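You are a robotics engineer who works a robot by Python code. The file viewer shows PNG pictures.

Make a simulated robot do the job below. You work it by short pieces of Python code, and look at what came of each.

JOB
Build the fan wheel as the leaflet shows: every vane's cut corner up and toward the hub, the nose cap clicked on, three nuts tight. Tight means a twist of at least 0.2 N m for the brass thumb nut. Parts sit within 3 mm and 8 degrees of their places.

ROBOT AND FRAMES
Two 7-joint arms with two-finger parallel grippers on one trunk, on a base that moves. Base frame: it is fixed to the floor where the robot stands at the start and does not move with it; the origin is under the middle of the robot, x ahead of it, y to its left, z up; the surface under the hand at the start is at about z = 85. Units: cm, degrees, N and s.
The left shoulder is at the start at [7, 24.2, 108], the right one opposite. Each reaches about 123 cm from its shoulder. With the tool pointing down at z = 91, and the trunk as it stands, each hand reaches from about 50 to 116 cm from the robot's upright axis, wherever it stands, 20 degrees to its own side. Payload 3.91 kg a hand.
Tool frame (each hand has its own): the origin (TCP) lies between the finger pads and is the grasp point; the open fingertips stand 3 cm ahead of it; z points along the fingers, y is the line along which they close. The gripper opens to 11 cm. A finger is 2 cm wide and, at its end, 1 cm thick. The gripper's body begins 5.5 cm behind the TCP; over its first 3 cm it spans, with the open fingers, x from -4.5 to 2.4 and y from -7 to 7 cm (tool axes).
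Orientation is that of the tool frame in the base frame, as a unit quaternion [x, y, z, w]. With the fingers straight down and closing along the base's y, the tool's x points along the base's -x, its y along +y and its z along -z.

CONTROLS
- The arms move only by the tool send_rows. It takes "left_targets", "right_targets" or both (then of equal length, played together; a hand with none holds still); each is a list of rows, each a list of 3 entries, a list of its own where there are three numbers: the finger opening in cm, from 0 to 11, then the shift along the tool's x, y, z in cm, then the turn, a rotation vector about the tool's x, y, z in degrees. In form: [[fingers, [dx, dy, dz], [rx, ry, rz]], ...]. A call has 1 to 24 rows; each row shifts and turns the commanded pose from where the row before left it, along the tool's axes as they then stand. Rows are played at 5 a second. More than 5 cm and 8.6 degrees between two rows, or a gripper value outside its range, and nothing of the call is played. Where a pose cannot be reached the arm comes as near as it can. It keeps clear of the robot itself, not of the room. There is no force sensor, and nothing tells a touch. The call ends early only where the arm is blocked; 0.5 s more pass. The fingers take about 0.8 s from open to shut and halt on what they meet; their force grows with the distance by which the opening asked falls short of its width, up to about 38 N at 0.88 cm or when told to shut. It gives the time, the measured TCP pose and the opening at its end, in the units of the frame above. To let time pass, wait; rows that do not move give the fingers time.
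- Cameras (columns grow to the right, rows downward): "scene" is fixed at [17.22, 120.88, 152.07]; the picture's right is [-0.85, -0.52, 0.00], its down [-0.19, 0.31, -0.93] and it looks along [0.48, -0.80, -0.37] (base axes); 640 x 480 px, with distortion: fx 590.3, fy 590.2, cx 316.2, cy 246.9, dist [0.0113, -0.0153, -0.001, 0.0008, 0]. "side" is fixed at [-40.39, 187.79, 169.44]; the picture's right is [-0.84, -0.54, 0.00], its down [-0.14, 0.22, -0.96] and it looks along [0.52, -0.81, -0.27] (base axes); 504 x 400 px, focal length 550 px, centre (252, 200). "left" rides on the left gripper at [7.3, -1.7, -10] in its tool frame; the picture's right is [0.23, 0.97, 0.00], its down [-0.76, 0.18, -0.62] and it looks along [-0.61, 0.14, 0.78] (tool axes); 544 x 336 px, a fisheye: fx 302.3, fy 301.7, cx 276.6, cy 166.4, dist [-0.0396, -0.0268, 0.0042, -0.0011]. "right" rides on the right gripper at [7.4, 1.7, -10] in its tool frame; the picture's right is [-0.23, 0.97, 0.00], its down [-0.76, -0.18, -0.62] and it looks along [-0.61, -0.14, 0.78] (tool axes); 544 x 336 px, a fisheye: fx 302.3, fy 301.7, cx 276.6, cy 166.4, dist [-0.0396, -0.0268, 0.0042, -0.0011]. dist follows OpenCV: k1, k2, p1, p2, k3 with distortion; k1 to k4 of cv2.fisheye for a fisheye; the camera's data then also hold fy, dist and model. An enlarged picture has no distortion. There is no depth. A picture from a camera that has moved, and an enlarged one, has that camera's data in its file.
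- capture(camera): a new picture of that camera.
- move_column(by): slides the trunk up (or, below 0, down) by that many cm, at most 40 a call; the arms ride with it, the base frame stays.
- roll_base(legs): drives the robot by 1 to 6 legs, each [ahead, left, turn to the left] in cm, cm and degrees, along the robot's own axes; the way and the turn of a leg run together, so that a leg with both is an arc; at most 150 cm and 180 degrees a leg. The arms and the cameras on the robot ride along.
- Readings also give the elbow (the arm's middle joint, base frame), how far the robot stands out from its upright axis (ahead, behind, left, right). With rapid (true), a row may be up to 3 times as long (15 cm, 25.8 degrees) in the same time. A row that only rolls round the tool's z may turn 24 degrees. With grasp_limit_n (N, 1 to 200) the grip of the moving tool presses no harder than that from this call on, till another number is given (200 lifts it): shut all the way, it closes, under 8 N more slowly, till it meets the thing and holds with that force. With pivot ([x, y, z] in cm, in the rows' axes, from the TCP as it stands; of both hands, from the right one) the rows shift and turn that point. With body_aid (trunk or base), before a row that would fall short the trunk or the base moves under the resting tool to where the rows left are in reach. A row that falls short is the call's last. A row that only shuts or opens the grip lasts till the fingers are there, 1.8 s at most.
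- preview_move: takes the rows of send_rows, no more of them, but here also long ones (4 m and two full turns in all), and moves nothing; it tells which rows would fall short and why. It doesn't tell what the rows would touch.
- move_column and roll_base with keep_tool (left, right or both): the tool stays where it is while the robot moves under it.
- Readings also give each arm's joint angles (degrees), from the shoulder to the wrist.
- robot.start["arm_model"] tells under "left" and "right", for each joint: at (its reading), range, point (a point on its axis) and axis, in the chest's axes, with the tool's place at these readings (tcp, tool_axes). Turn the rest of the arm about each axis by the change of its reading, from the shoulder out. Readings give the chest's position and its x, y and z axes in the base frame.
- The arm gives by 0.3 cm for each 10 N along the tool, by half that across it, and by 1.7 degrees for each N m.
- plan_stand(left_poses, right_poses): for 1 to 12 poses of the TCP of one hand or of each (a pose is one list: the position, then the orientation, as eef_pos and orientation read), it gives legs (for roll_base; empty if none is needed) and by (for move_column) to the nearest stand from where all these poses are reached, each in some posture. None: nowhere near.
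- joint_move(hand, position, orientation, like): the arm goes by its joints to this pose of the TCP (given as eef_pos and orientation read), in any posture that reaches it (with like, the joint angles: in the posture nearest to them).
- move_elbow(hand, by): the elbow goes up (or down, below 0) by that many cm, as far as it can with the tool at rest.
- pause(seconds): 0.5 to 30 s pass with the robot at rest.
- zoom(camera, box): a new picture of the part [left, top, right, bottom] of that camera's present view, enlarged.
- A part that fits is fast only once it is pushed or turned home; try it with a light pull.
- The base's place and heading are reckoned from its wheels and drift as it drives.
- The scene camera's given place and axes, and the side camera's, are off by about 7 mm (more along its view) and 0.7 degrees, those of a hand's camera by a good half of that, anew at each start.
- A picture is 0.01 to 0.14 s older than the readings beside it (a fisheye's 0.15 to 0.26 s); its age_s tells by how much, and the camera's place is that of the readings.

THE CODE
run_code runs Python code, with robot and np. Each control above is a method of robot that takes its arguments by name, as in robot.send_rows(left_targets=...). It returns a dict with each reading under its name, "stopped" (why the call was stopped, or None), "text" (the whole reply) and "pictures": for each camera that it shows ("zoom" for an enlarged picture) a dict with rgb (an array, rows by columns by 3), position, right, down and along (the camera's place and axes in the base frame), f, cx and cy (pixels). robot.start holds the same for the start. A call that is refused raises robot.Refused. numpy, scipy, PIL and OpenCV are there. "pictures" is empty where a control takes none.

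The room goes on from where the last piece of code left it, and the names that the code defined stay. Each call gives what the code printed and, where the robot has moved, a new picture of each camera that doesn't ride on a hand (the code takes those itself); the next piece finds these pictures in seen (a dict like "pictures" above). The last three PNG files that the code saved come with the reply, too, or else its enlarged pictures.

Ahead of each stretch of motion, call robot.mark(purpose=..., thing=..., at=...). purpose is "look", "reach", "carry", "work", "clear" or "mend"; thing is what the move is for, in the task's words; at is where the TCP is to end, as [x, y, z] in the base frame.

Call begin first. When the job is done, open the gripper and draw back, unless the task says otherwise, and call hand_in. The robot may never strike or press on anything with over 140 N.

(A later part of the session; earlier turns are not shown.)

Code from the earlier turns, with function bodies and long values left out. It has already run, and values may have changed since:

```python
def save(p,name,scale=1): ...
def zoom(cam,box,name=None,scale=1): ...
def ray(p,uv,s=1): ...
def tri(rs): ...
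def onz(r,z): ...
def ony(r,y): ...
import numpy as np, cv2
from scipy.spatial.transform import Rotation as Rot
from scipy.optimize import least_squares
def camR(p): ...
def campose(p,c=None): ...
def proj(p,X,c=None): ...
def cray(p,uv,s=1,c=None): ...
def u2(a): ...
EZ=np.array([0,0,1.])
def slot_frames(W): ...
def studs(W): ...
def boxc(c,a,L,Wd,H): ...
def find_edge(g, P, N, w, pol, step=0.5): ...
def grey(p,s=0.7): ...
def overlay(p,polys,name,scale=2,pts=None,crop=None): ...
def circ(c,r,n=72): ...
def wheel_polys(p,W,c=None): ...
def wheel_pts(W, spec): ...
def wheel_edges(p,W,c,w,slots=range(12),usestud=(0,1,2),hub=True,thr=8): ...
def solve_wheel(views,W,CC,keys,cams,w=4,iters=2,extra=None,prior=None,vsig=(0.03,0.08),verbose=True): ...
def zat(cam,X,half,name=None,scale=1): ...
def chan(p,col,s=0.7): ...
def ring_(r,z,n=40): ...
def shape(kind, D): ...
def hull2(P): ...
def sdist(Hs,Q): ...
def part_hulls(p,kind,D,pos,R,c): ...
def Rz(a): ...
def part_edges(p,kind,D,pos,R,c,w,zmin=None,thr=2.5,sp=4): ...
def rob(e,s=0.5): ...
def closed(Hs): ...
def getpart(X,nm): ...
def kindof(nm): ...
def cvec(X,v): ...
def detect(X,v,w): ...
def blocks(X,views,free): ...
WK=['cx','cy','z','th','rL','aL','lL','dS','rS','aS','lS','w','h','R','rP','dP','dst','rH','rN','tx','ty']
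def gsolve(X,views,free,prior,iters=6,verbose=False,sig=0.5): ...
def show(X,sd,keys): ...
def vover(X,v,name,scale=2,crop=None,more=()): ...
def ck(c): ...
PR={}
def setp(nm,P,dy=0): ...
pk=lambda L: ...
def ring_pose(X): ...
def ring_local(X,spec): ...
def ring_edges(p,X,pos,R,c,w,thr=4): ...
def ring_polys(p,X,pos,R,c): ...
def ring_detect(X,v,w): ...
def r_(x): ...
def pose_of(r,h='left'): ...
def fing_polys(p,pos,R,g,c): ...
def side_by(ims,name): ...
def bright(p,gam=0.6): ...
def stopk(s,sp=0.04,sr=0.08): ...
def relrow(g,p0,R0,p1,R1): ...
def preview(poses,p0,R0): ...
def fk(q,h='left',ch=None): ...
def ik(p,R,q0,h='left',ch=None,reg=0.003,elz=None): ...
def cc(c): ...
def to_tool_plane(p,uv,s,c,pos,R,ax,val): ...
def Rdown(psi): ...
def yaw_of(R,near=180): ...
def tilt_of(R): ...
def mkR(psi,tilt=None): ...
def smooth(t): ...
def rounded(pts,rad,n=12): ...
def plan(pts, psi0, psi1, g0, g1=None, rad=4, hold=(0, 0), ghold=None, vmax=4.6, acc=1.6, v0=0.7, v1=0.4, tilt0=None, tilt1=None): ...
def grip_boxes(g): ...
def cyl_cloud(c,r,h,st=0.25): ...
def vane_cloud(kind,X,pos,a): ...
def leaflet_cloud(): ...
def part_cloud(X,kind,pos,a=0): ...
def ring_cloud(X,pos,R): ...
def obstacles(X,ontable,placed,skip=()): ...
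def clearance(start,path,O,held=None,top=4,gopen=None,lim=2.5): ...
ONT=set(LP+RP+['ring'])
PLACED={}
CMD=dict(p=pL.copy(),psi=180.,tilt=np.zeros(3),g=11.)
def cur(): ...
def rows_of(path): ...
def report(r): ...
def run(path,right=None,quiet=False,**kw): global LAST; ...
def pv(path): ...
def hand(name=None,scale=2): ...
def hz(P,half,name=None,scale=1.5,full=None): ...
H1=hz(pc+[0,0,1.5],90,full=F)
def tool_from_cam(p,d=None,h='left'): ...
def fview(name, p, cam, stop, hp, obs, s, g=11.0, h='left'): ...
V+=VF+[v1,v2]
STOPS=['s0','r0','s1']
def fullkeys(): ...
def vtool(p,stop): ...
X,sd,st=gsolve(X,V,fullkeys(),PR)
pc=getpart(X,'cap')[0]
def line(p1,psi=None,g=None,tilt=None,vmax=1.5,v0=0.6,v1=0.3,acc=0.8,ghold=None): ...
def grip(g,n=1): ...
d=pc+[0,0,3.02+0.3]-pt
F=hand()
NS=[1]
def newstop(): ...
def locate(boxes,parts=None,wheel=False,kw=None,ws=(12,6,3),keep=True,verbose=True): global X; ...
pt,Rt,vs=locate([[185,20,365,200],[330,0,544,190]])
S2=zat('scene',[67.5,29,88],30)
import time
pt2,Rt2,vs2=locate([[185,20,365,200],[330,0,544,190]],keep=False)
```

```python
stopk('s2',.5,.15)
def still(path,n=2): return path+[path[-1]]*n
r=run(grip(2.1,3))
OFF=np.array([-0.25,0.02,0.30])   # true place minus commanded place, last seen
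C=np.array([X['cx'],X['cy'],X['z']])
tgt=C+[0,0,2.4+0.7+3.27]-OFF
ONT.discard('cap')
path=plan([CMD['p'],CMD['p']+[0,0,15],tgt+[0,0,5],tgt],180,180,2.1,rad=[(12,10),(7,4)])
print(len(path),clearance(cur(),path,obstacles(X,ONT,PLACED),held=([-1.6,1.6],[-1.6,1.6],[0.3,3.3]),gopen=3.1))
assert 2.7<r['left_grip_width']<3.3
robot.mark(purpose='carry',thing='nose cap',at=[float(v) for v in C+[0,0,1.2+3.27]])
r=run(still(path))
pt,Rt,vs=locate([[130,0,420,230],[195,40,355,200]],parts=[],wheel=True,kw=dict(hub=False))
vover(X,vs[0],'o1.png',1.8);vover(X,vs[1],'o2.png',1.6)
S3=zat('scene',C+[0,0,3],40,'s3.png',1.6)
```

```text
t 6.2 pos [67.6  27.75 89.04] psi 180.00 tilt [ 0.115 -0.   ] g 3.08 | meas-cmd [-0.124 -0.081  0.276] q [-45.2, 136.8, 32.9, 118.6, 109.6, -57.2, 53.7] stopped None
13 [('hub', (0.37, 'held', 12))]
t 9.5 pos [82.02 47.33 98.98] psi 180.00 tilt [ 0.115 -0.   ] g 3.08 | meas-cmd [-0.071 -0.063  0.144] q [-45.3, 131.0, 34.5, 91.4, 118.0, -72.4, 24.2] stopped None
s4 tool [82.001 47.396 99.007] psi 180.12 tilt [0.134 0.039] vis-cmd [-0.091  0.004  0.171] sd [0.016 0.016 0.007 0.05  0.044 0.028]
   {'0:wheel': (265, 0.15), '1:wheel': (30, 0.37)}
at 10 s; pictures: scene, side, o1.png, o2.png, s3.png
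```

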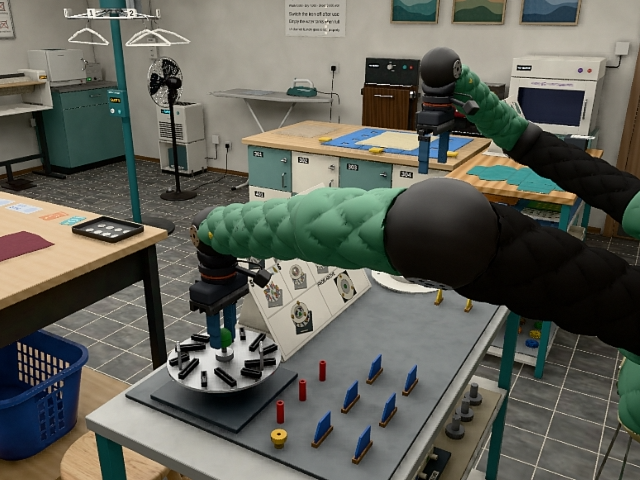

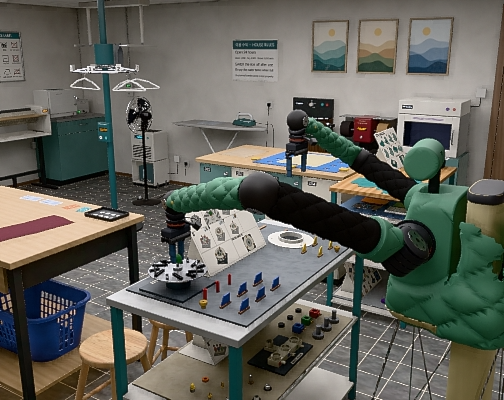

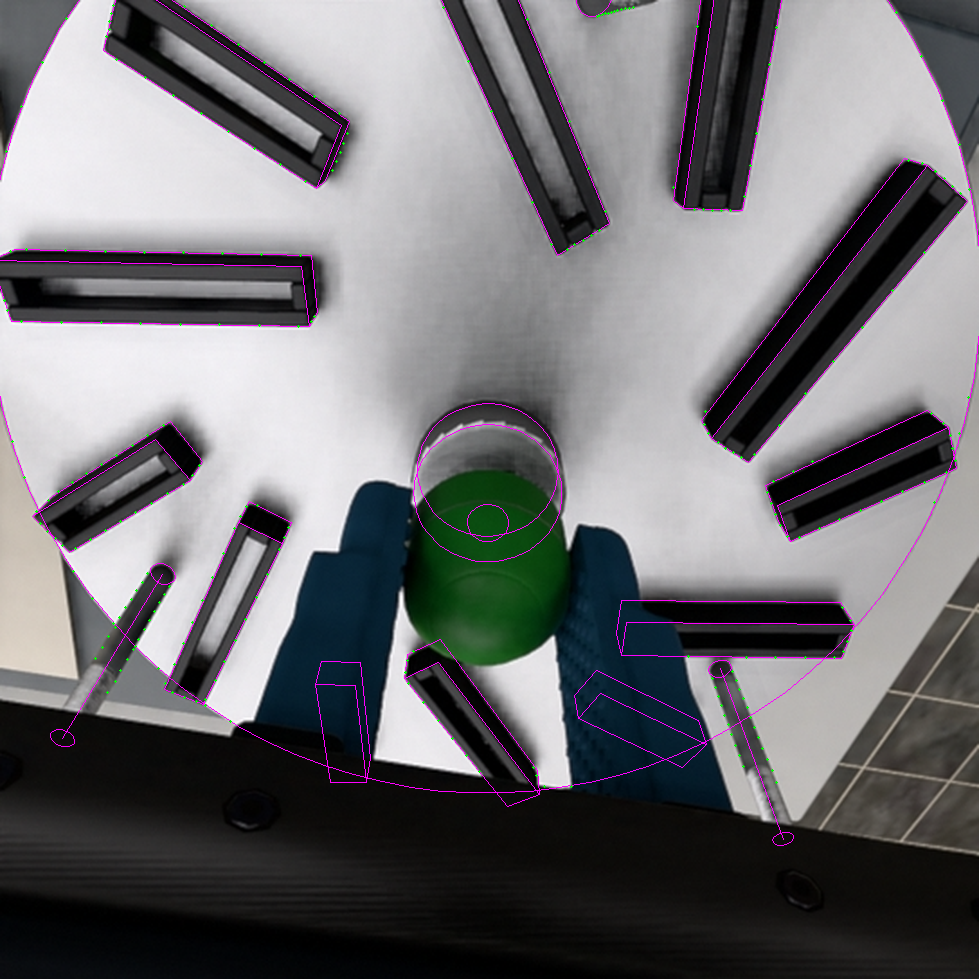

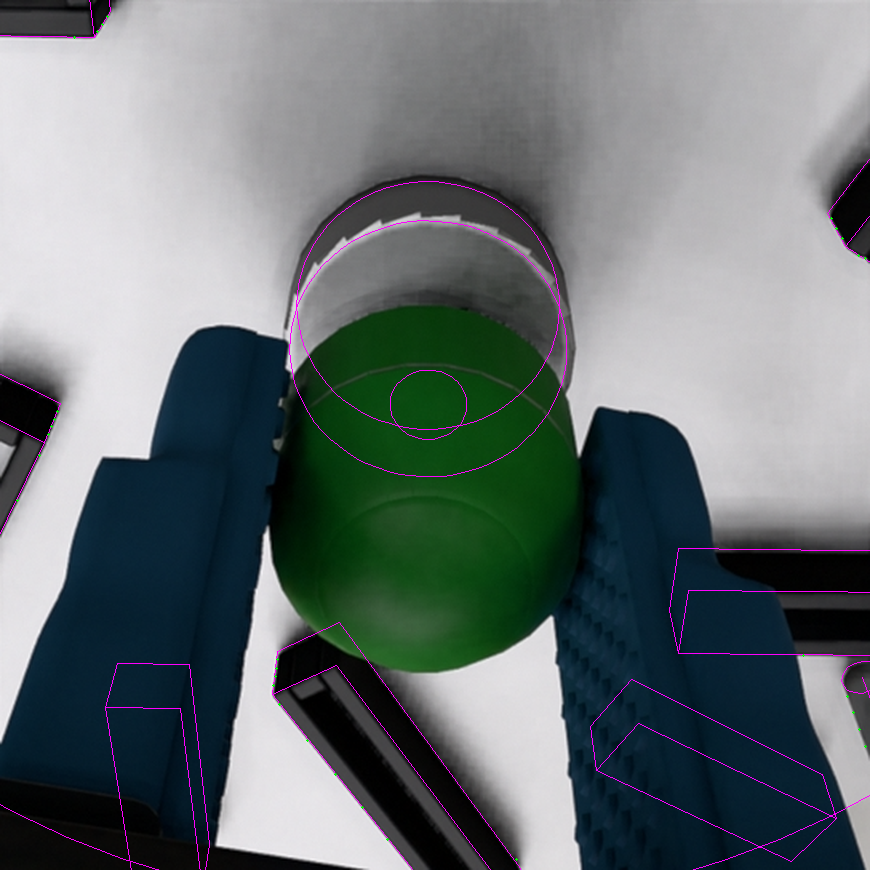

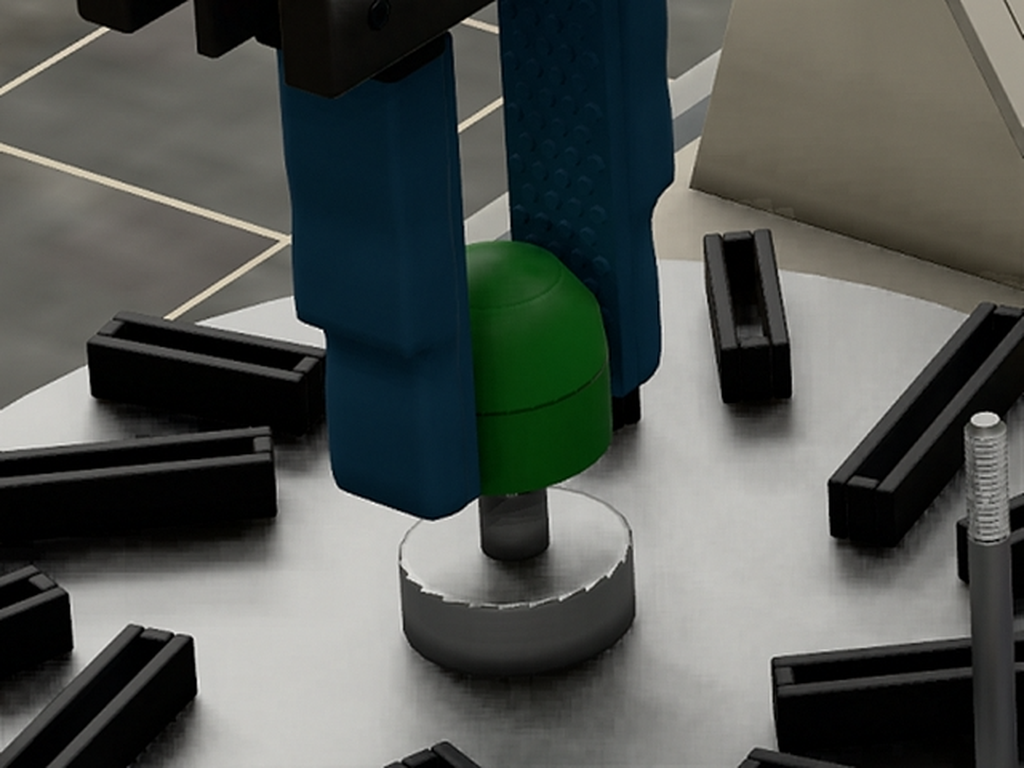

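```python
V=[v for v in V if v['name']!='FS1']
def refine(show_=True):
    global X
    ks=[k for k in fullkeys()]
    X,sd,st=gsolve(X,V,ks,PR,iters=3)
    if show_: show(X,sd,WK[:-2]+['zt']);show(X,sd,ck('scene')+ck('left'))
    return sd,st
sd,st=refine()
def fit_held(kind,vs,pos0,R0,sp=(.5,.5,.5),sr=(2,2,2),ws=(10,5,3),zmin=None,verbose=True,Rf=None):
    # pose of a part: pos0 + Rf@x[:3], Rot(Rf@x[3:])@R0
    Rf=np.eye(3) if Rf is None else Rf
    x=np.zeros(6);S=np.r_[sp,sr]
    def pose(x): return pos0+Rf@x[:3],Rot.from_rotvec(Rf@x[3:],degrees=True).as_matrix()@R0
    for w in ws:
        pos,R=pose(x);Qs=[part_edges(v['p'],kind,X,pos,R,cvec(X,v),w,zmin=zmin,sp=5,thr=1.5) for v in vs];sg=max(.6,w/5)
        def res(x,raw=False):
            pos,R=pose(x);e=[sdist(part_hulls(v['p'],kind,X,pos,R,cvec(X,v)),Q) if len(Q) else np.zeros(0) for v,Q in zip(vs,Qs)]
            return e if raw else np.concatenate([rob(k,sg) for k in e]+[x/S])
        s=least_squares(res,x,diff_step=None,x_scale=[.1]*3+[1]*3,max_nfev=30);x=s.x
    sd=np.sqrt(np.diag(np.linalg.inv(s.jac.T@s.jac)));pos,R=pose(x)
    if verbose: print(kind,'at',pos,'x',x,'sd',sd,[(len(e),round(float(np.median(np.abs(e))),2) if len(e) else 0) for e in res(x,True)])
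    ims=[overlay(v['p'],closed(part_hulls(v['p'],kind,X,pos,R,cvec(X,v))),None,1.3,Q if len(Q) else None) for v,Q in zip(vs,Qs)]
    return pos,R,ims
pt,Rt=vtool(vs[0]['p'],vs[0]['stop']);C=np.array([X['cx'],X['cy'],X['z']]);print('tool',pt,tilt_of(Rt),'hub',C)
vS=dict(p=S3,cam='scene')
a,b,ims=fit_held('cap',[vs[1]],pt+Rt@[0,0,3.25],np.eye(3))
a,b,ims=fit_held('cap',[vs[1],vS],pt+Rt@[0,0,3.25],np.eye(3));side_by(ims,'o1.png')
print('in tool',Rt.T@(a-pt),'to hub',C-a)
```

```text
cx=81.823(0.059) cy=47.410(0.051) z=92.733(0.083) th=10.259(0.046) rL=7.389(0.005) aL=31.842(0.062) lL=5.631(0.007) dS=33.632(0.026) rS=8.251(0.005) aS=28.184(0.118) lS=3.628(0.007) w=1.044(0.004) h=0.992(0.006) R=10.560(0.007) rP=8.500(0.004) dP=50.878(0.031) dst=0.579(0.006) rH=1.689(0.007) rN=0.493(0.007) zt=85.779(0.083)
scene.0=-0.460(0.093) scene.1=-0.791(0.081) scene.2=0.541(0.086) scene.3=-0.062(0.018) scene.4=0.295(0.039) scene.5=-0.163(0.022) left.0=0.100(0.020) left.1=0.288(0.036) left.2=-0.841(0.067) left.3=-0.132(0.053) left.4=0.358(0.055) left.5=0.230(0.052)
tool [81.988 47.395 98.974] [ 0.12   0.032 -0.   ] hub [81.823 47.41  92.733]
cap at [81.97  47.398 95.76 ] x [-0.016 -0.004  0.036 -0.006  0.297  0.685] sd [0.009 0.007 0.025 0.34  0.46  1.271] [(99, 0.33)]
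cap at [81.989 47.403 95.687] x [ 0.003  0.001 -0.037 -0.42   1.302 -0.165] sd [0.006 0.006 0.011 0.309 0.327 1.303] [(93, 0.32), (21, 1.68)]
in tool [-0.003  0.001  3.287] to hub [-0.166  0.008 -2.954]
at 10 s; pictures: o1.png
```

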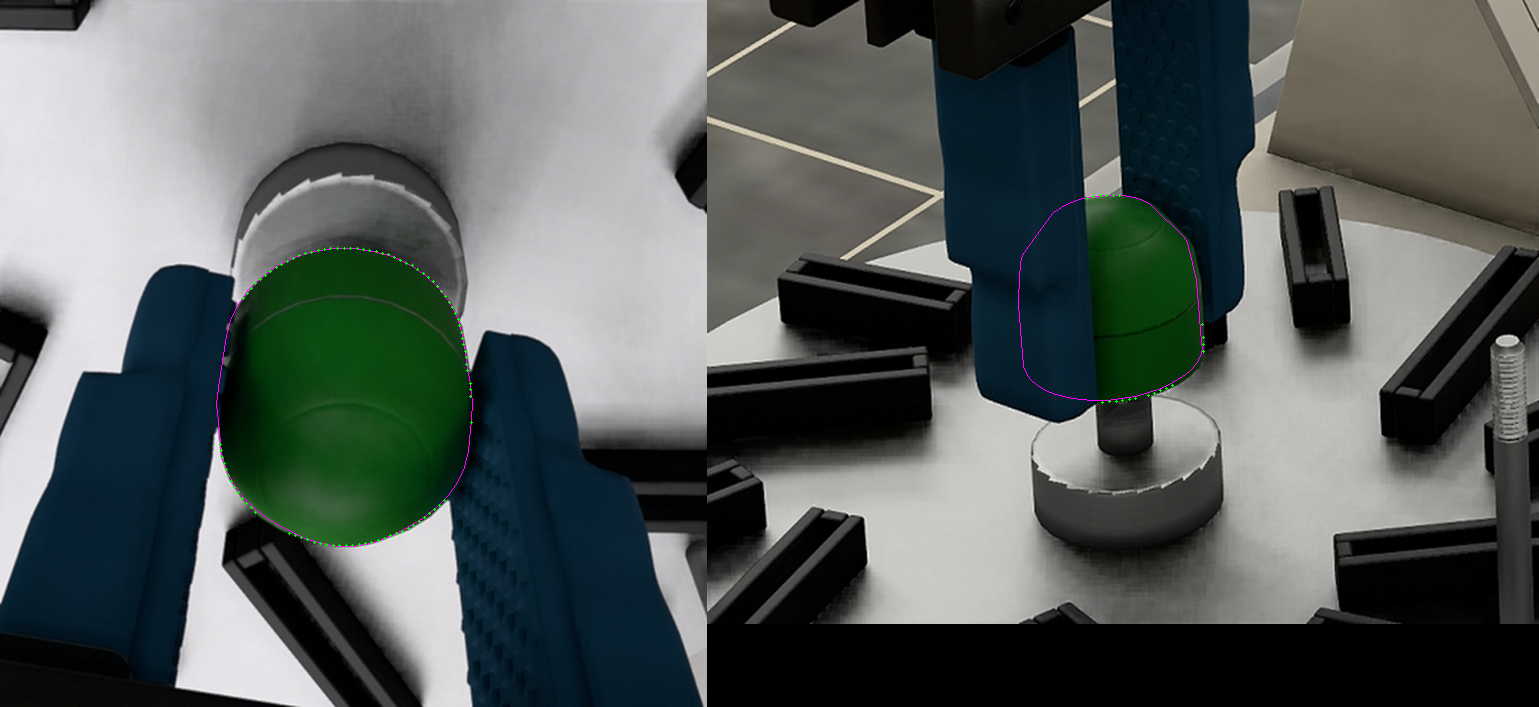

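```python
robot.mark(purpose='work',thing='nose cap',at=[float(v) for v in C+[0,0,1.2+3.27]])
p0=CMD['p'].copy();d=np.array([-0.16,0.01,0])
path=[(p0+d+[0,0,-z],180.,np.zeros(3),2.1) for z in(0.15,0.4,0.7,1.05,1.4,1.75,2.05,2.3,2.55)]
r=run(still(path))
pt,Rt,vs=locate([[130,0,420,230],[195,40,355,200]],parts=[],wheel=True,kw=dict(hub=False),keep=False)
S4=zat('scene',C+[0,0,2],30,'s4.png',1.6)
a,b,ims=fit_held('cap',[vs[1],dict(p=S4,cam='scene')],pt+Rt@[0,0,3.25],np.eye(3));side_by(ims,'o1.png')
print('in tool',Rt.T@(a-pt),'over hub',a-C)
```

```text
t 11.8 pos [81.85 47.32 97.33] psi 180.00 tilt [ 0.229 -0.229] g 3.08 | meas-cmd [-0.081 -0.083  1.044] q [-46.3, 130.9, 34.1, 91.8, 117.3, -70.9, 24.5] stopped None
s5 tool [81.787 47.395 97.272] psi 180.11 tilt [ 0.186 -0.259] vis-cmd [-0.145 -0.008  0.987] sd [0.015 0.015 0.007 0.053 0.046 0.029]
   {'0:wheel': (214, 0.12), '1:wheel': (20, 0.39)}
cap at [81.808 47.409 94.008] x [ 0.007  0.004 -0.014 -0.134  0.443 -1.004] sd [0.005 0.005 0.008 0.263 0.265 1.23 ] [(95, 0.21), (39, 1.92)]
in tool [-0.007  0.003  3.265] over hub [-0.015 -0.002  1.275]
at 12 s; pictures: scene, side, s4.png, o1.png
```

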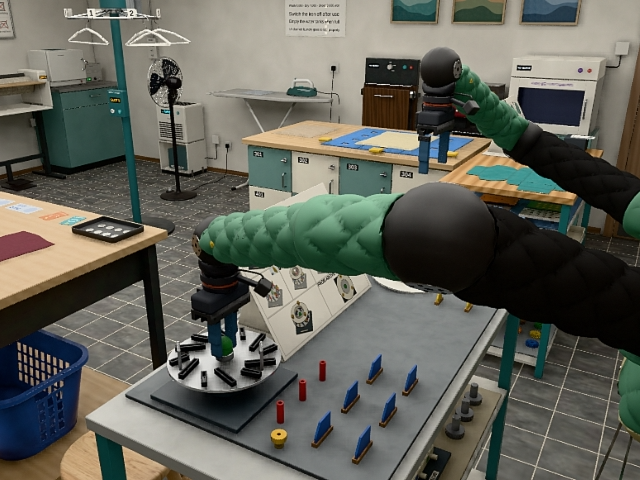

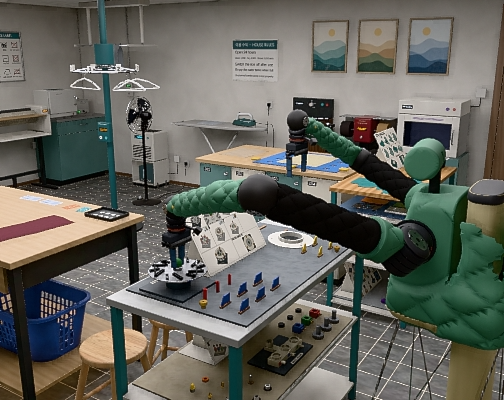

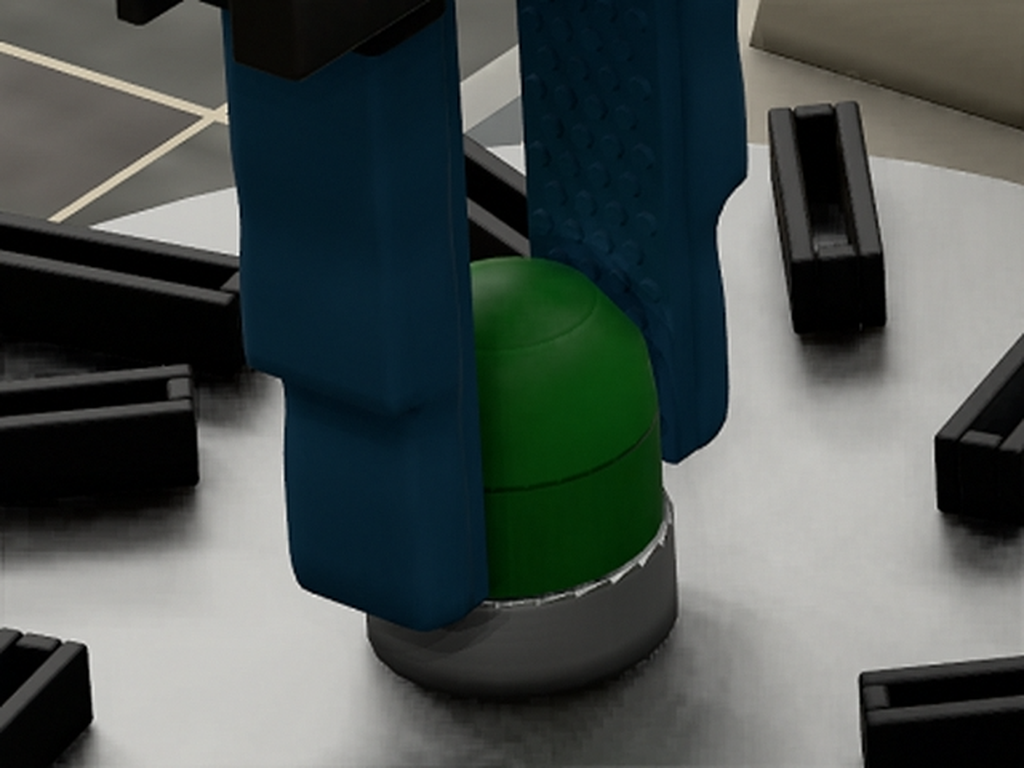

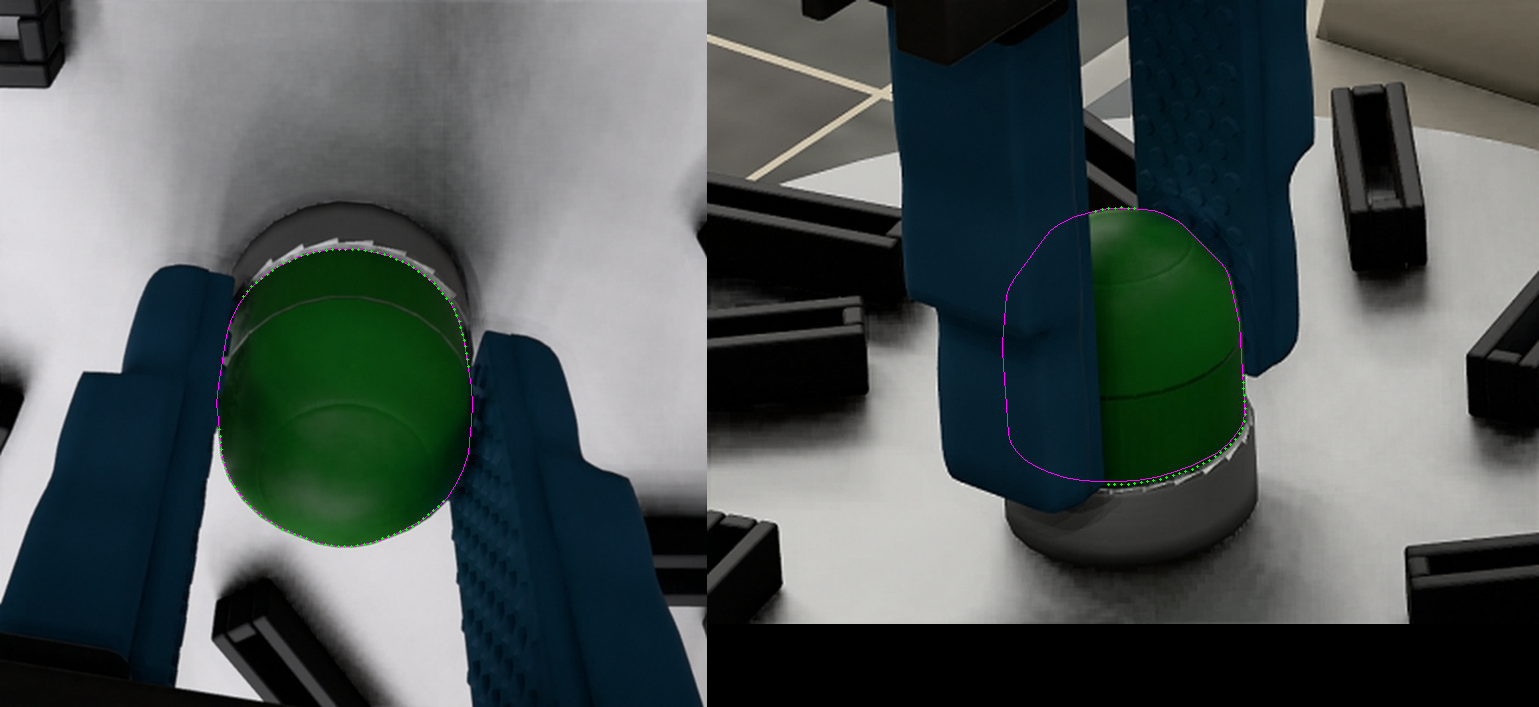

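```python
z_press=pt[2]
p0=CMD['p'].copy()
r=run(still([(p0+[0,0,z],180.,np.zeros(3),2.1) for z in(0.4,0.8,1.05)],3))
pt,Rt,vs=locate([[130,0,420,230],[195,40,355,200]],parts=[],wheel=True,kw=dict(hub=False),keep=False)
S5=zat('scene',C+[0,0,2],30,'s5.png',1.6)
a,b,ims=fit_held('cap',[vs[1],dict(p=S5,cam='scene')],pt+Rt@[0,0,3.25],np.eye(3))
print('in tool',Rt.T@(a-pt),'over hub',a-C,'rise',pt[2]-z_press)
```

```text
t 13.1 pos [81.85 47.33 97.33] psi 180.00 tilt [-0.    -0.115] g 3.08 | meas-cmd [-0.081 -0.073 -0.006] q [-45.9, 130.6, 34.0, 92.2, 117.3, -70.9, 24.7] stopped None
s6 tool [81.792 47.402 97.27 ] psi 180.12 tilt [ 0.116 -0.183] vis-cmd [-0.14  -0.001 -0.065] sd [0.015 0.015 0.007 0.053 0.046 0.029]
   {'0:wheel': (210, 0.12), '1:wheel': (20, 0.36)}
cap at [81.807 47.411 94.009] x [ 0.005  0.002 -0.011 -0.212  0.509 -1.101] sd [0.005 0.005 0.008 0.265 0.266 1.239] [(95, 0.21), (39, 1.99)]
in tool [-0.005  0.002  3.261] over hub [-0.016  0.001  1.277] rise -0.00187165909521525
at 13 s; pictures: scene, side, s5.png
```

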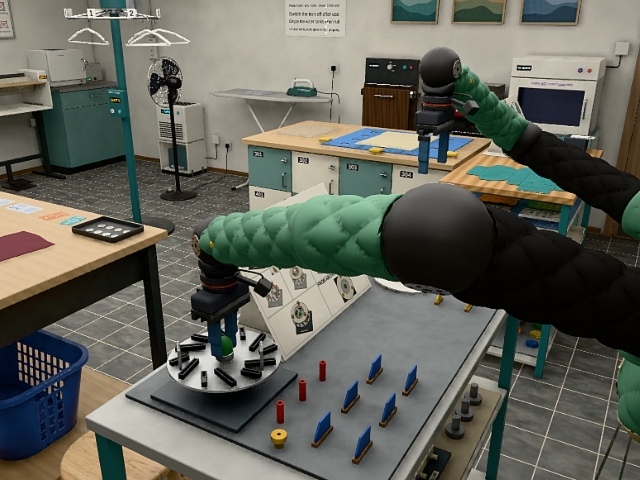

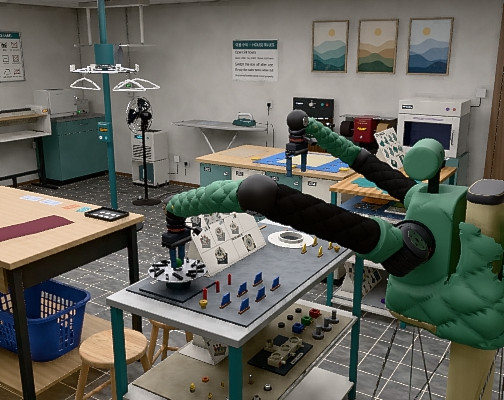

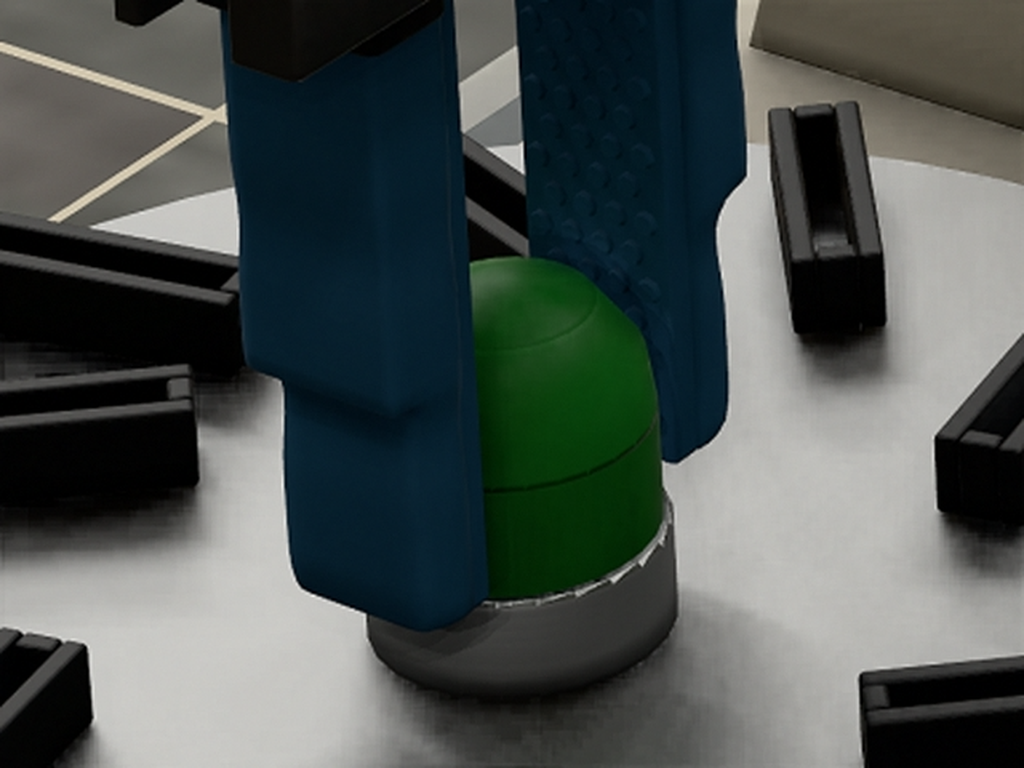

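```python
p0=CMD['p'].copy()
r=run(still([(p0+[0,0,0.2],180.,np.zeros(3),2.1)],3))
pt,Rt,vs=locate([[130,0,420,230],[195,40,355,200]],parts=[],wheel=True,kw=dict(hub=False),keep=False)
S5=zat('scene',C+[0,0,2],30)
a,b,ims=fit_held('cap',[vs[1],dict(p=S5,cam='scene')],pt+Rt@[0,0,3.25],np.eye(3))
print('in tool',Rt.T@(a-pt),'over hub',a-C,'rise',pt[2]-z_press)
```

```text
t 14.0 pos [81.75 47.36 97.84] psi 180.00 tilt [-0.115  0.   ] g 3.08 | meas-cmd [-0.181 -0.043  0.304] q [-45.7, 130.6, 34.2, 91.9, 117.6, -71.4, 24.4] stopped None
s7 tool [81.746 47.464 97.807] psi 180.09 tilt [-0.072 -0.118] vis-cmd [-0.185  0.061  0.271] sd [0.016 0.015 0.007 0.053 0.046 0.03 ]
   {'0:wheel': (227, 0.16), '1:wheel': (22, 0.33)}
cap at [81.749 47.46  94.546] x [-0.004 -0.001 -0.011 -0.3    0.825  0.167] sd [0.005 0.005 0.008 0.26  0.27  1.114] [(97, 0.2), (39, 1.86)]
in tool [ 0.004 -0.     3.261] over hub [-0.074  0.049  1.813] rise 0.5344350739577521
at 14 s; pictures: scene, side, 069_zoom.png, 070_zoom.png, 071_zoom.png
```

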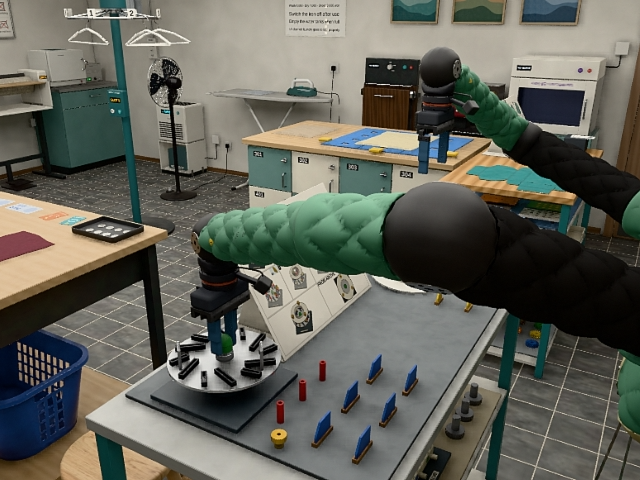

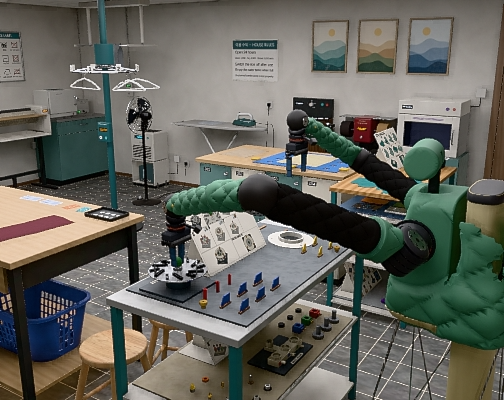

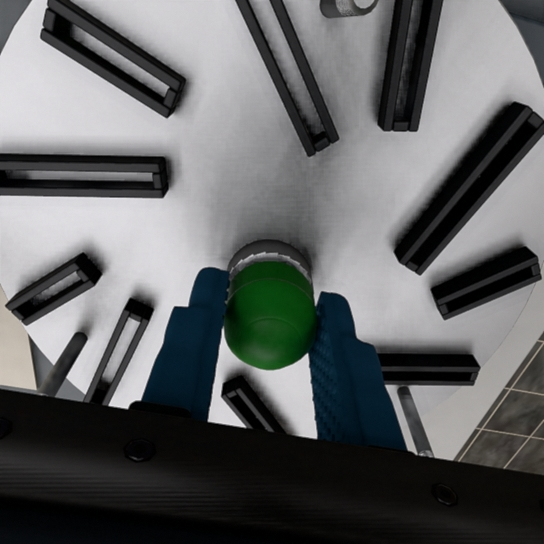

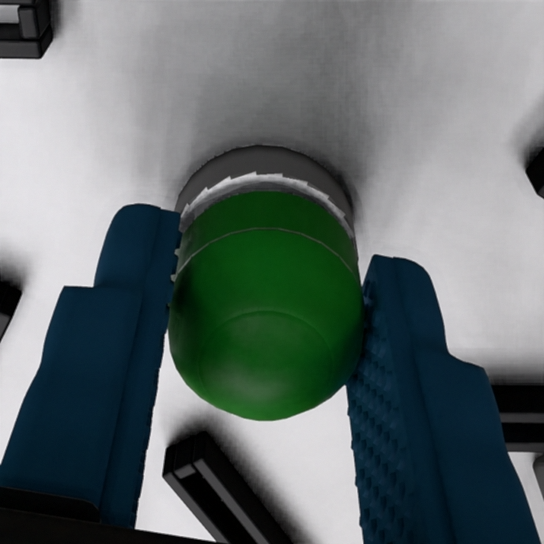

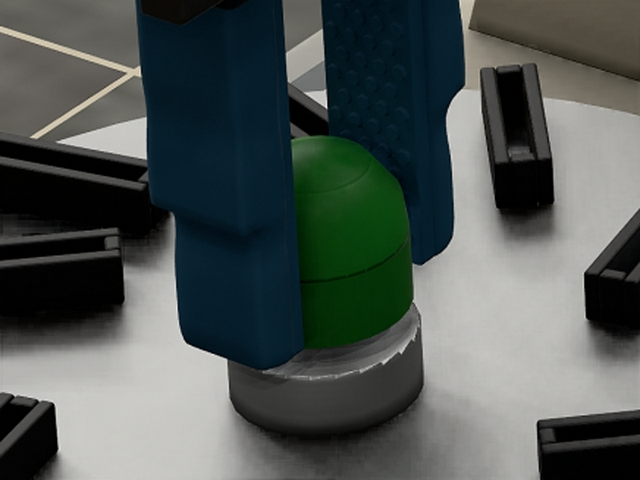

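```python
robot.mark(purpose='mend',thing='nose cap',at=[float(v) for v in C+[0,0,1.2+3.27]])
p0=CMD['p'].copy()+[0.05,-0.035,0]
path=[(p0+[0,0,z],180.,np.zeros(3),2.1) for z in(0.4,0.8,1.0,1.0,0.8,0.45,0.1,-0.25,-0.6,-0.9,-1.15,-1.35)]
r=run(still(path))
pt,Rt,vs=locate([[130,0,420,230],[195,40,355,200]],parts=[],wheel=True,kw=dict(hub=False),keep=False)
S5=zat('scene',C+[0,0,2],30,'s5.png',1.2)
a,b,ims=fit_held('cap',[vs[1],dict(p=S5,cam='scene')],pt+Rt@[0,0,3.25],np.eye(3))
print('in tool',Rt.T@(a-pt),'over hub',a-C,'rise',pt[2]-z_press)
```

```text
t 16.9 pos [81.86 47.25 97.26] psi 180.00 tilt [ 0.229 -0.229] g 3.08 | meas-cmd [-0.121 -0.118  1.074] q [-46.3, 130.9, 34.1, 91.7, 117.4, -70.8, 24.5] stopped None
s8 tool [81.785 47.395 97.271] psi 180.13 tilt [ 0.203 -0.244] vis-cmd [-0.196  0.027  1.086] sd [0.016 0.015 0.007 0.053 0.047 0.03 ]
   {'0:wheel': (211, 0.13), '1:wheel': (20, 0.37)}
cap at [81.808 47.409 94.006] x [ 0.008  0.003 -0.016 -0.225  0.557 -1.107] sd [0.005 0.005 0.008 0.272 0.269 1.246] [(95, 0.2), (39, 1.97)]
in tool [-0.008  0.003  3.266] over hub [-0.015 -0.001  1.273] rise -0.001028120216844286
at 17 s; pictures: scene, side, s5.png
```

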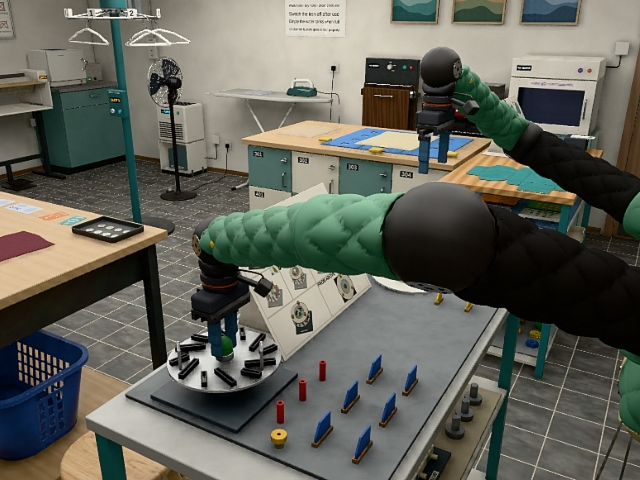

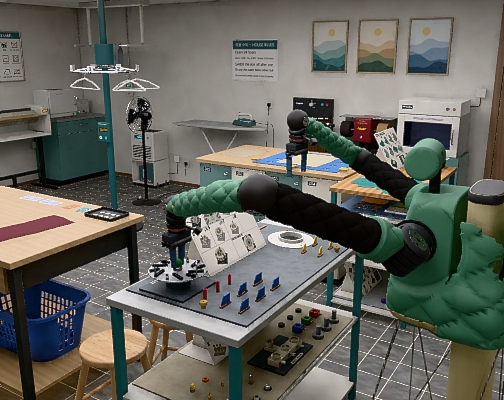

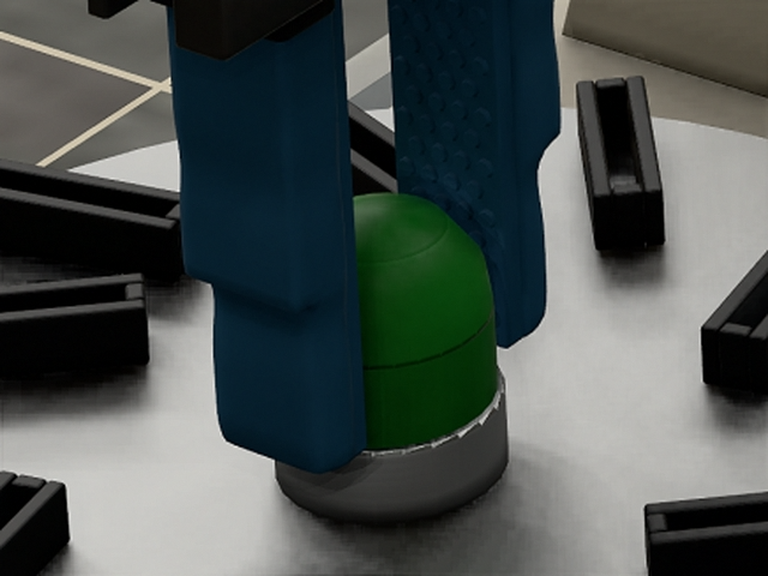

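```python
robot.mark(purpose='work',thing='nose cap',at=[float(v) for v in pt])
p0=CMD['p'].copy()
r=run(still([(p0+[0,0,z],180.,np.zeros(3),2.1) for z in(0.4,0.8,1.03)],3))
pt,Rt,vs=locate([[130,0,420,230]],parts=[],wheel=True,kw=dict(hub=False),keep=False)
print('rise',pt[2]-z_press)
for i,s in enumerate(studs(X)): print(i,s)
for n in('sp1','sp2','sp3'): print(n,getpart(X,n)[0])
```

```text
t 18.2 pos [81.87 47.25 97.26] psi 180.00 tilt [ 0.229 -0.115] g 3.08 | meas-cmd [-0.111 -0.118  0.044] q [-45.9, 130.8, 33.9, 92.1, 117.3, -70.9, 24.8] stopped None
s9 tool [81.792 47.4   97.271] psi 180.16 tilt [ 0.227 -0.153] vis-cmd [-0.189  0.032  0.055] sd [0.016 0.015 0.008 0.055 0.047 0.03 ]
   {'0:wheel': (211, 0.16)}
rise -0.001727935097221689
0 [85.926 54.854 92.733]
1 [73.325 47.242 92.733]
2 [86.218 40.135 92.733]
sp1 [67.406 50.204 85.779]
sp2 [67.539 42.703 85.779]
sp3 [67.668 35.207 85.779]
at 18 s; pictures: scene, side, 079_zoom.png
```

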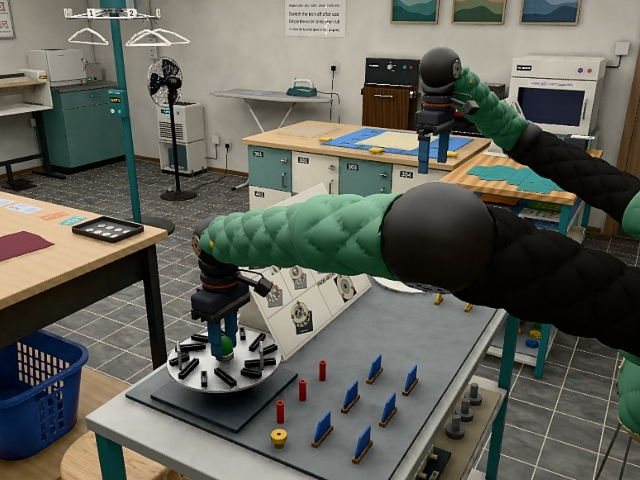

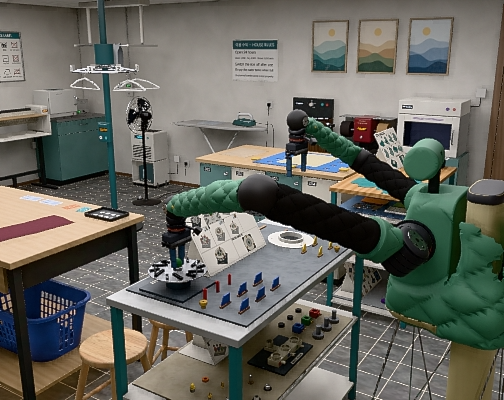

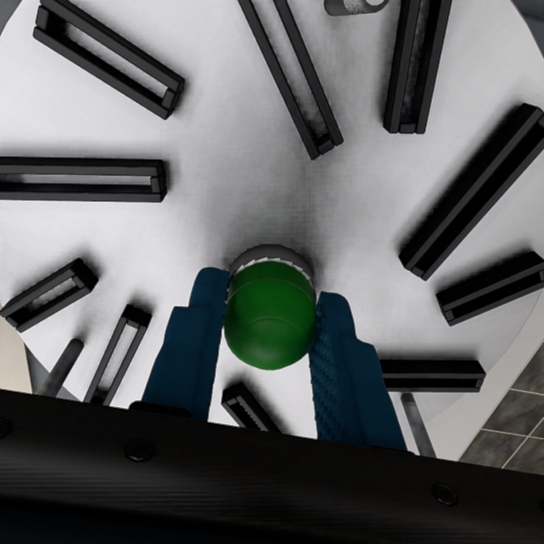

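```python
C=np.array([X['cx'],X['cy'],X['z']]);PLACED['cap']=(C+1.22*EZ,0)
O=obstacles(X,ONT,PLACED);Z3_=np.zeros(3)
def clr_at(p,psi,g,O,up=5,top=2,lim=4): return clearance((p+up*EZ,psi,Z3_,g),[(p+z*EZ,psi,Z3_,g) for z in(up*.5,0)],O,top=top,lim=lim)
for psi in range(30,300,30): print('stud2',psi,clr_at(studs(X)[2]+5.32*EZ,psi,2.5,{'l':O['leaflet']}))
PL2=dict(PLACED)
for i,s in enumerate(studs(X)): PL2['sp%d'%(i+1)]=(s,0)
SL={n:(c_,a%360) for n,c_,a,L in slot_frames(X)}
O2=obstacles(X,[],PL2)
for k in range(6):
    c_,a=SL['L%d'%k]
    for off in((0.6,2.0) if k%2==0 else (2.0,)):
        for psi in(a,a+180):
            print('L%d'%k,off,round(psi%360),clr_at(c_+off*u2(a)+(2.1+3.02)*EZ,psi,0.9,{n:v for n,v in O2.items() if n[:4]!='slot' and n!='plate'},top=3))
for k in range(6): PL2['b%d'%(k+1)]=SL['L%d'%k]
O2=obstacles(X,[],PL2)
for k in range(6):
    c_,a=SL['S%d'%k]
    for off in((-0.2,) if k%2==0 else (0.4,)):
        for psi in(a,a+180):
            print('S%d'%k,off,round(psi%360),clr_at(c_+off*u2(a)+(2.1+3.02)*EZ,psi,0.9,{n:v for n,v in O2.items() if n[:4]!='slot' and n!='plate'},top=3))
```

```text
stud2 30 [('l', (-0.32, 'body', 1))]
stud2 60 [('l', (0.5, 'motor', 1))]
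stud2 90 [('l', (1.11, 'wrist', 1))]
stud2 120 [('l', (0.79, 'motor', 1))]
stud2 150 [('l', (0.79, 'motor', 0))]
stud2 180 [('l', (-0.16, 'body', 1))]
stud2 210 [('l', (-0.32, 'body', 1))]
stud2 240 [('l', (0.64, 'body', 1))]
stud2 270 [('l', (-0.44, 'cam', 1))]
L0 0.6 42 []
L0 0.6 222 []
L0 2.0 42 []
L0 2.0 222 []
L1 2.0 102 [('put_sp1', (0.26, 'tip+', 1)), ('stud0', (0.52, 'fing+', 1))]
L1 2.0 282 [('put_sp1', (0.26, 'tip-', 1)), ('stud0', (0.52, 'fing-', 1))]
L2 0.6 162 []
L2 0.6 342 []
L2 2.0 162 []
L2 2.0 342 []
L3 2.0 222 [('put_sp2', (0.26, 'tip+', 1)), ('stud1', (0.51, 'fing+', 1))]
L3 2.0 42 [('put_sp2', (0.26, 'tip-', 1)), ('stud1', (0.51, 'fing-', 1))]
L4 0.6 282 [('leaflet', (3.35, 'cam', 1))]
L4 0.6 102 [('leaflet', (3.55, 'motor', 1))]
L4 2.0 282 [('leaflet', (3.02, 'body', 1))]
L4 2.0 102 [('leaflet', (2.89, 'motor', 1))]
L5 2.0 342 [('put_sp3', (0.26, 'tip+', 1)), ('leaflet', (0.41, 'body', 1)), ('stud2', (0.52, 'fing+', 1))]
L5 2.0 162 [('put_sp3', (0.26, 'tip-', 1)), ('leaflet', (0.41, 'body', 1)), ('stud2', (0.52, 'fing-', 1))]
S0 -0.2 72 [('stud0', (0.09, 'fing-', 1)), ('put_sp1', (0.26, 'tip-', 1)), ('put_b2', (1.04, 'tip-', 1))]
S0 -0.2 252 [('stud0', (0.09, 'fing+', 1)), ('put_sp1', (0.26, 'tip+', 1)), ('put_b2', (1.04, 'tip+', 1))]
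S1 0.4 132 [('put_b3', (1.23, 'fing-', 1)), ('put_b2', (1.99, 'fing+', 1)), ('put_sp1', (3.8, 'fing+', 1))]
S1 0.4 312 [('put_b3', (1.23, 'fing+', 1)), ('put_b2', (1.99, 'fing-', 1)), ('put_sp1', (3.8, 'fing-', 1))]
S2 -0.2 192 [('stud1', (0.05, 'fing-', 1)), ('put_sp2', (0.26, 'tip-', 1)), ('put_b4', (1.04, 'tip-', 1))]
S2 -0.2 12 [('stud1', (0.05, 'fing+', 1)), ('put_sp2', (0.26, 'tip+', 1)), ('put_b4', (1.04, 'tip+', 1))]
S3 0.4 252 [('put_b5', (1.23, 'fing-', 1)), ('put_b4', (1.99, 'fing+', 1)), ('put_sp2', (3.8, 'fing+', 1))]
S3 0.4 72 [('put_b5', (1.23, 'fing+', 1)), ('put_b4', (1.99, 'fing-', 1)), ('put_sp2', (3.8, 'fing-', 1))]
S4 -0.2 312 [('leaflet', (-1.87, 'cam', 1)), ('stud2', (0.02, 'fing-', 1)), ('put_sp3', (0.26, 'tip-', 1))]
S4 -0.2 132 [('stud2', (0.02, 'fing+', 1)), ('put_sp3', (0.26, 'tip+', 1)), ('put_b6', (1.04, 'tip+', 1))]
S5 0.4 12 [('put_b1', (1.23, 'fing-', 1)), ('put_b6', (1.99, 'fing+', 1)), ('put_sp3', (3.8, 'fing+', 1))]
S5 0.4 192 [('put_b1', (1.23, 'fing+', 1)), ('put_b6', (1.99, 'fing-', 1)), ('put_sp3', (3.8, 'fing-', 1))]
at 18 s; pictures: none, as the robot has not moved
```

```python
OFF=np.array([-0.2,0.03,0.28]);zt=X['zt']
def check(path,skip=(),held=None,gopen=None,minc=0.3,O=None):
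    c=clearance(cur(),path,O or obstacles(X,ONT,PLACED,skip),held=held,gopen=gopen);print(len(path),'rows; clearance',c)
    assert not c or c[0][1][0]>=minc,'too close'
    t=pv(path);assert t.startswith('every'),t
def transit(tgt,psi,g,ztop,rad=((5,6),(8,7)),hold=(2,2),ghold=None,via=None,tilt=None,**k):
    p0,a0,t0,g0=cur();A=p0.copy();A[2]=ztop if np.isscalar(ztop) else ztop[0];B=np.array(tgt,float);B[2]=ztop if np.isscalar(ztop) else ztop[1]
    return plan([p0,A]+list(via or [])+[B,tgt],a0,psi,g0,g,rad=list(rad),hold=hold,ghold=ghold,tilt0=t0,tilt1=tilt,**k)
def fl(p): return [round(float(v),2) for v in p]
robot.mark(purpose='clear',thing='nose cap',at=fl(C+[0,0,10]))
r=run(grip(4.2))
ps=getpart(X,'sp2')[0];GZ=2.3+3.02
path=transit(ps+GZ*EZ-OFF,180,3.0,103.5,rad=((4,4),(5,9)),ghold=(5,4))
check(path)
robot.mark(purpose='reach',thing='red spacer',at=fl(ps+GZ*EZ))
r=run(still(path,1)+[(path[-1][0],180.,Z3_,0.2)]*2)
```

```text
t 19.1 pos [81.77 47.22 97.35] psi 180.00 tilt [ 0.115 -0.115] g 4.17 | meas-cmd [-0.211 -0.148  0.134] q [-45.9, 130.8, 34.0, 92.0, 117.4, -71.0, 24.7] stopped None
12 rows; clearance [('put_cap', (0.45, 'tip+', 1)), ('hub', (0.8, 'tip+', 0)), ('sp2', (0.84, 'tip+', 10)), ('stud1', (1.61, 'motor', 10))]
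t 22.6 pos [67.53 42.72 90.98] psi 180.23 tilt [-0.115  0.344] g 1.17 | meas-cmd [-0.209  0.047  0.161] q [-39.2, 122.1, 28.4, 114.7, 107.1, -66.6, 39.6] stopped None
at 23 s; pictures: scene, side
```

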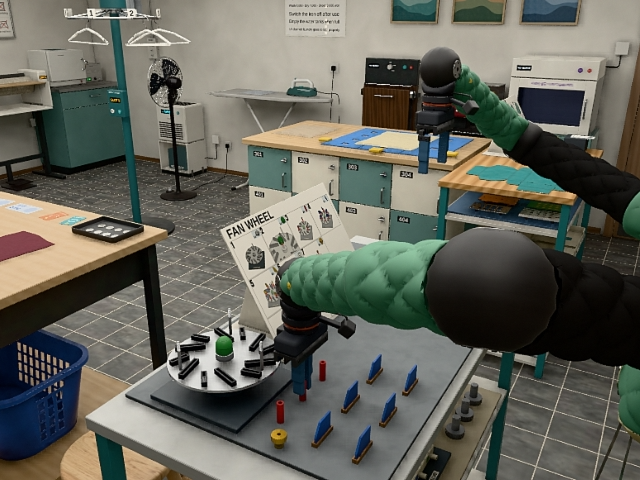

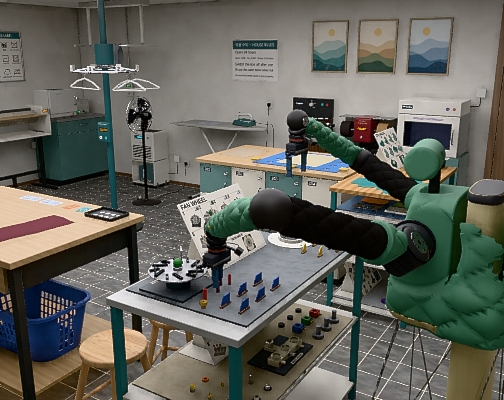

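```python
def tiltv(R): 
    z=R[:,2];return np.degrees(np.array([-z[1],z[0]]))
def measure_round(kind,zb,target,boxes=([100,0,450,230],[215,60,335,180]),sr=(1,1,1),useS=True,keep=True,kw=None,sp=(.4,.4,.3)):
    pt,Rt,vs=locate(boxes,parts=[],wheel=True,kw=kw or dict(hub=False),keep=keep)
    vv=[vs[1]]
    a0=pt+Rt@[0,0,zb]
    if useS: vv.append(dict(p=zat('scene',a0+EZ,40),cam='scene'))
    a,b,ims=fit_held(kind,vv,a0,np.eye(3),sr=sr,sp=sp);side_by(ims,'o2.png');vover(X,vs[0],'o1.png',1.6)
    print('in tool',Rt.T@(a-pt),'tilt',tiltv(b),'target-part',target-a)
    return pt,Rt,a,b,vs
ONT.discard('sp2');st_=studs(X)[1]
path=transit(st_+(5.95+0.5+GZ)*EZ-OFF,180,0.2,(105.3,105.6),rad=((8,4),(3,1.3)))
check(path,held=([-.65,.65],[-.65,.65],[1.3,GZ]),gopen=1.2)
robot.mark(purpose='carry',thing='red spacer',at=fl(st_+GZ*EZ))
r=run(still(path))
pt,Rt,a,b,vs=measure_round('sp',GZ,st_)
```

```text
9 rows; clearance [('stud1', (0.22, 'held', 8))]
Traceback (most recent call last):
  File "code35", line 14, in <module>
    check(path,held=([-.65,.65],[-.65,.65],[1.3,GZ]),gopen=1.2)
    ~~~~~^^^^^^^^^^^^^^^^^^^^^^^^^^^^^^^^^^^^^^^^^^^^^^^^^^^^^^
  File "code34", line 5, in check
    assert not c or c[0][1][0]>=minc,'too close'
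           ^^^^^^^^^^^^^^^^^^^^^^^^^
AssertionError: too close
at 23 s; pictures: none, as the robot has not moved
```

```python
def check(path,skip=(),held=None,gopen=None,minc=0.3,O=None,prev=True):
    sh=lambda w:(w[0]+OFF,)+tuple(w[1:])
    c=clearance(sh(cur()),[sh(w) for w in path],O or obstacles(X,ONT,PLACED,skip),held=held,gopen=gopen);print(len(path),'rows; clearance',c)
    assert not c or c[0][1][0]>=minc,'too close'
    if prev:
        t=pv(path);assert t.startswith('every'),t
check(path,held=([-.65,.65],[-.65,.65],[1.3,GZ]),gopen=1.2)
robot.mark(purpose='carry',thing='red spacer',at=fl(st_+GZ*EZ))
r=run(still(path))
pt,Rt,a,b,vs=measure_round('sp',GZ,st_)
```

```text
9 rows; clearance [('stud1', (0.5, 'held', 8))]
t 24.9 pos [ 73.31  47.09 104.4 ] psi 180.11 tilt [-0.114 -0.115] g 1.17 | meas-cmd [-0.215 -0.122  0.177] q [-34.0, 124.3, 32.5, 102.6, 115.8, -77.8, 29.2] stopped None
s10 tool [ 73.279  47.197 104.552] psi 180.22 tilt [ 0.046 -0.183] vis-cmd [-0.246 -0.014  0.33 ] sd [0.02  0.03  0.016 0.069 0.044 0.04 ]
   {'0:wheel': (222, 0.27), '1:wheel': (79, 0.34)}
sp at [73.286 47.205 99.242] x [-0.01   0.003  0.01  -0.271  0.482 -0.004] sd [0.006 0.004 0.013 0.115 0.116 0.975] [(69, 0.44), (41, 1.56)]
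in tool [0.01  0.003 5.31 ] tilt [-0.271  0.482] target-part [ 0.039  0.037 -6.51 ]
at 25 s; pictures: scene, side, o2.png, o1.png
```

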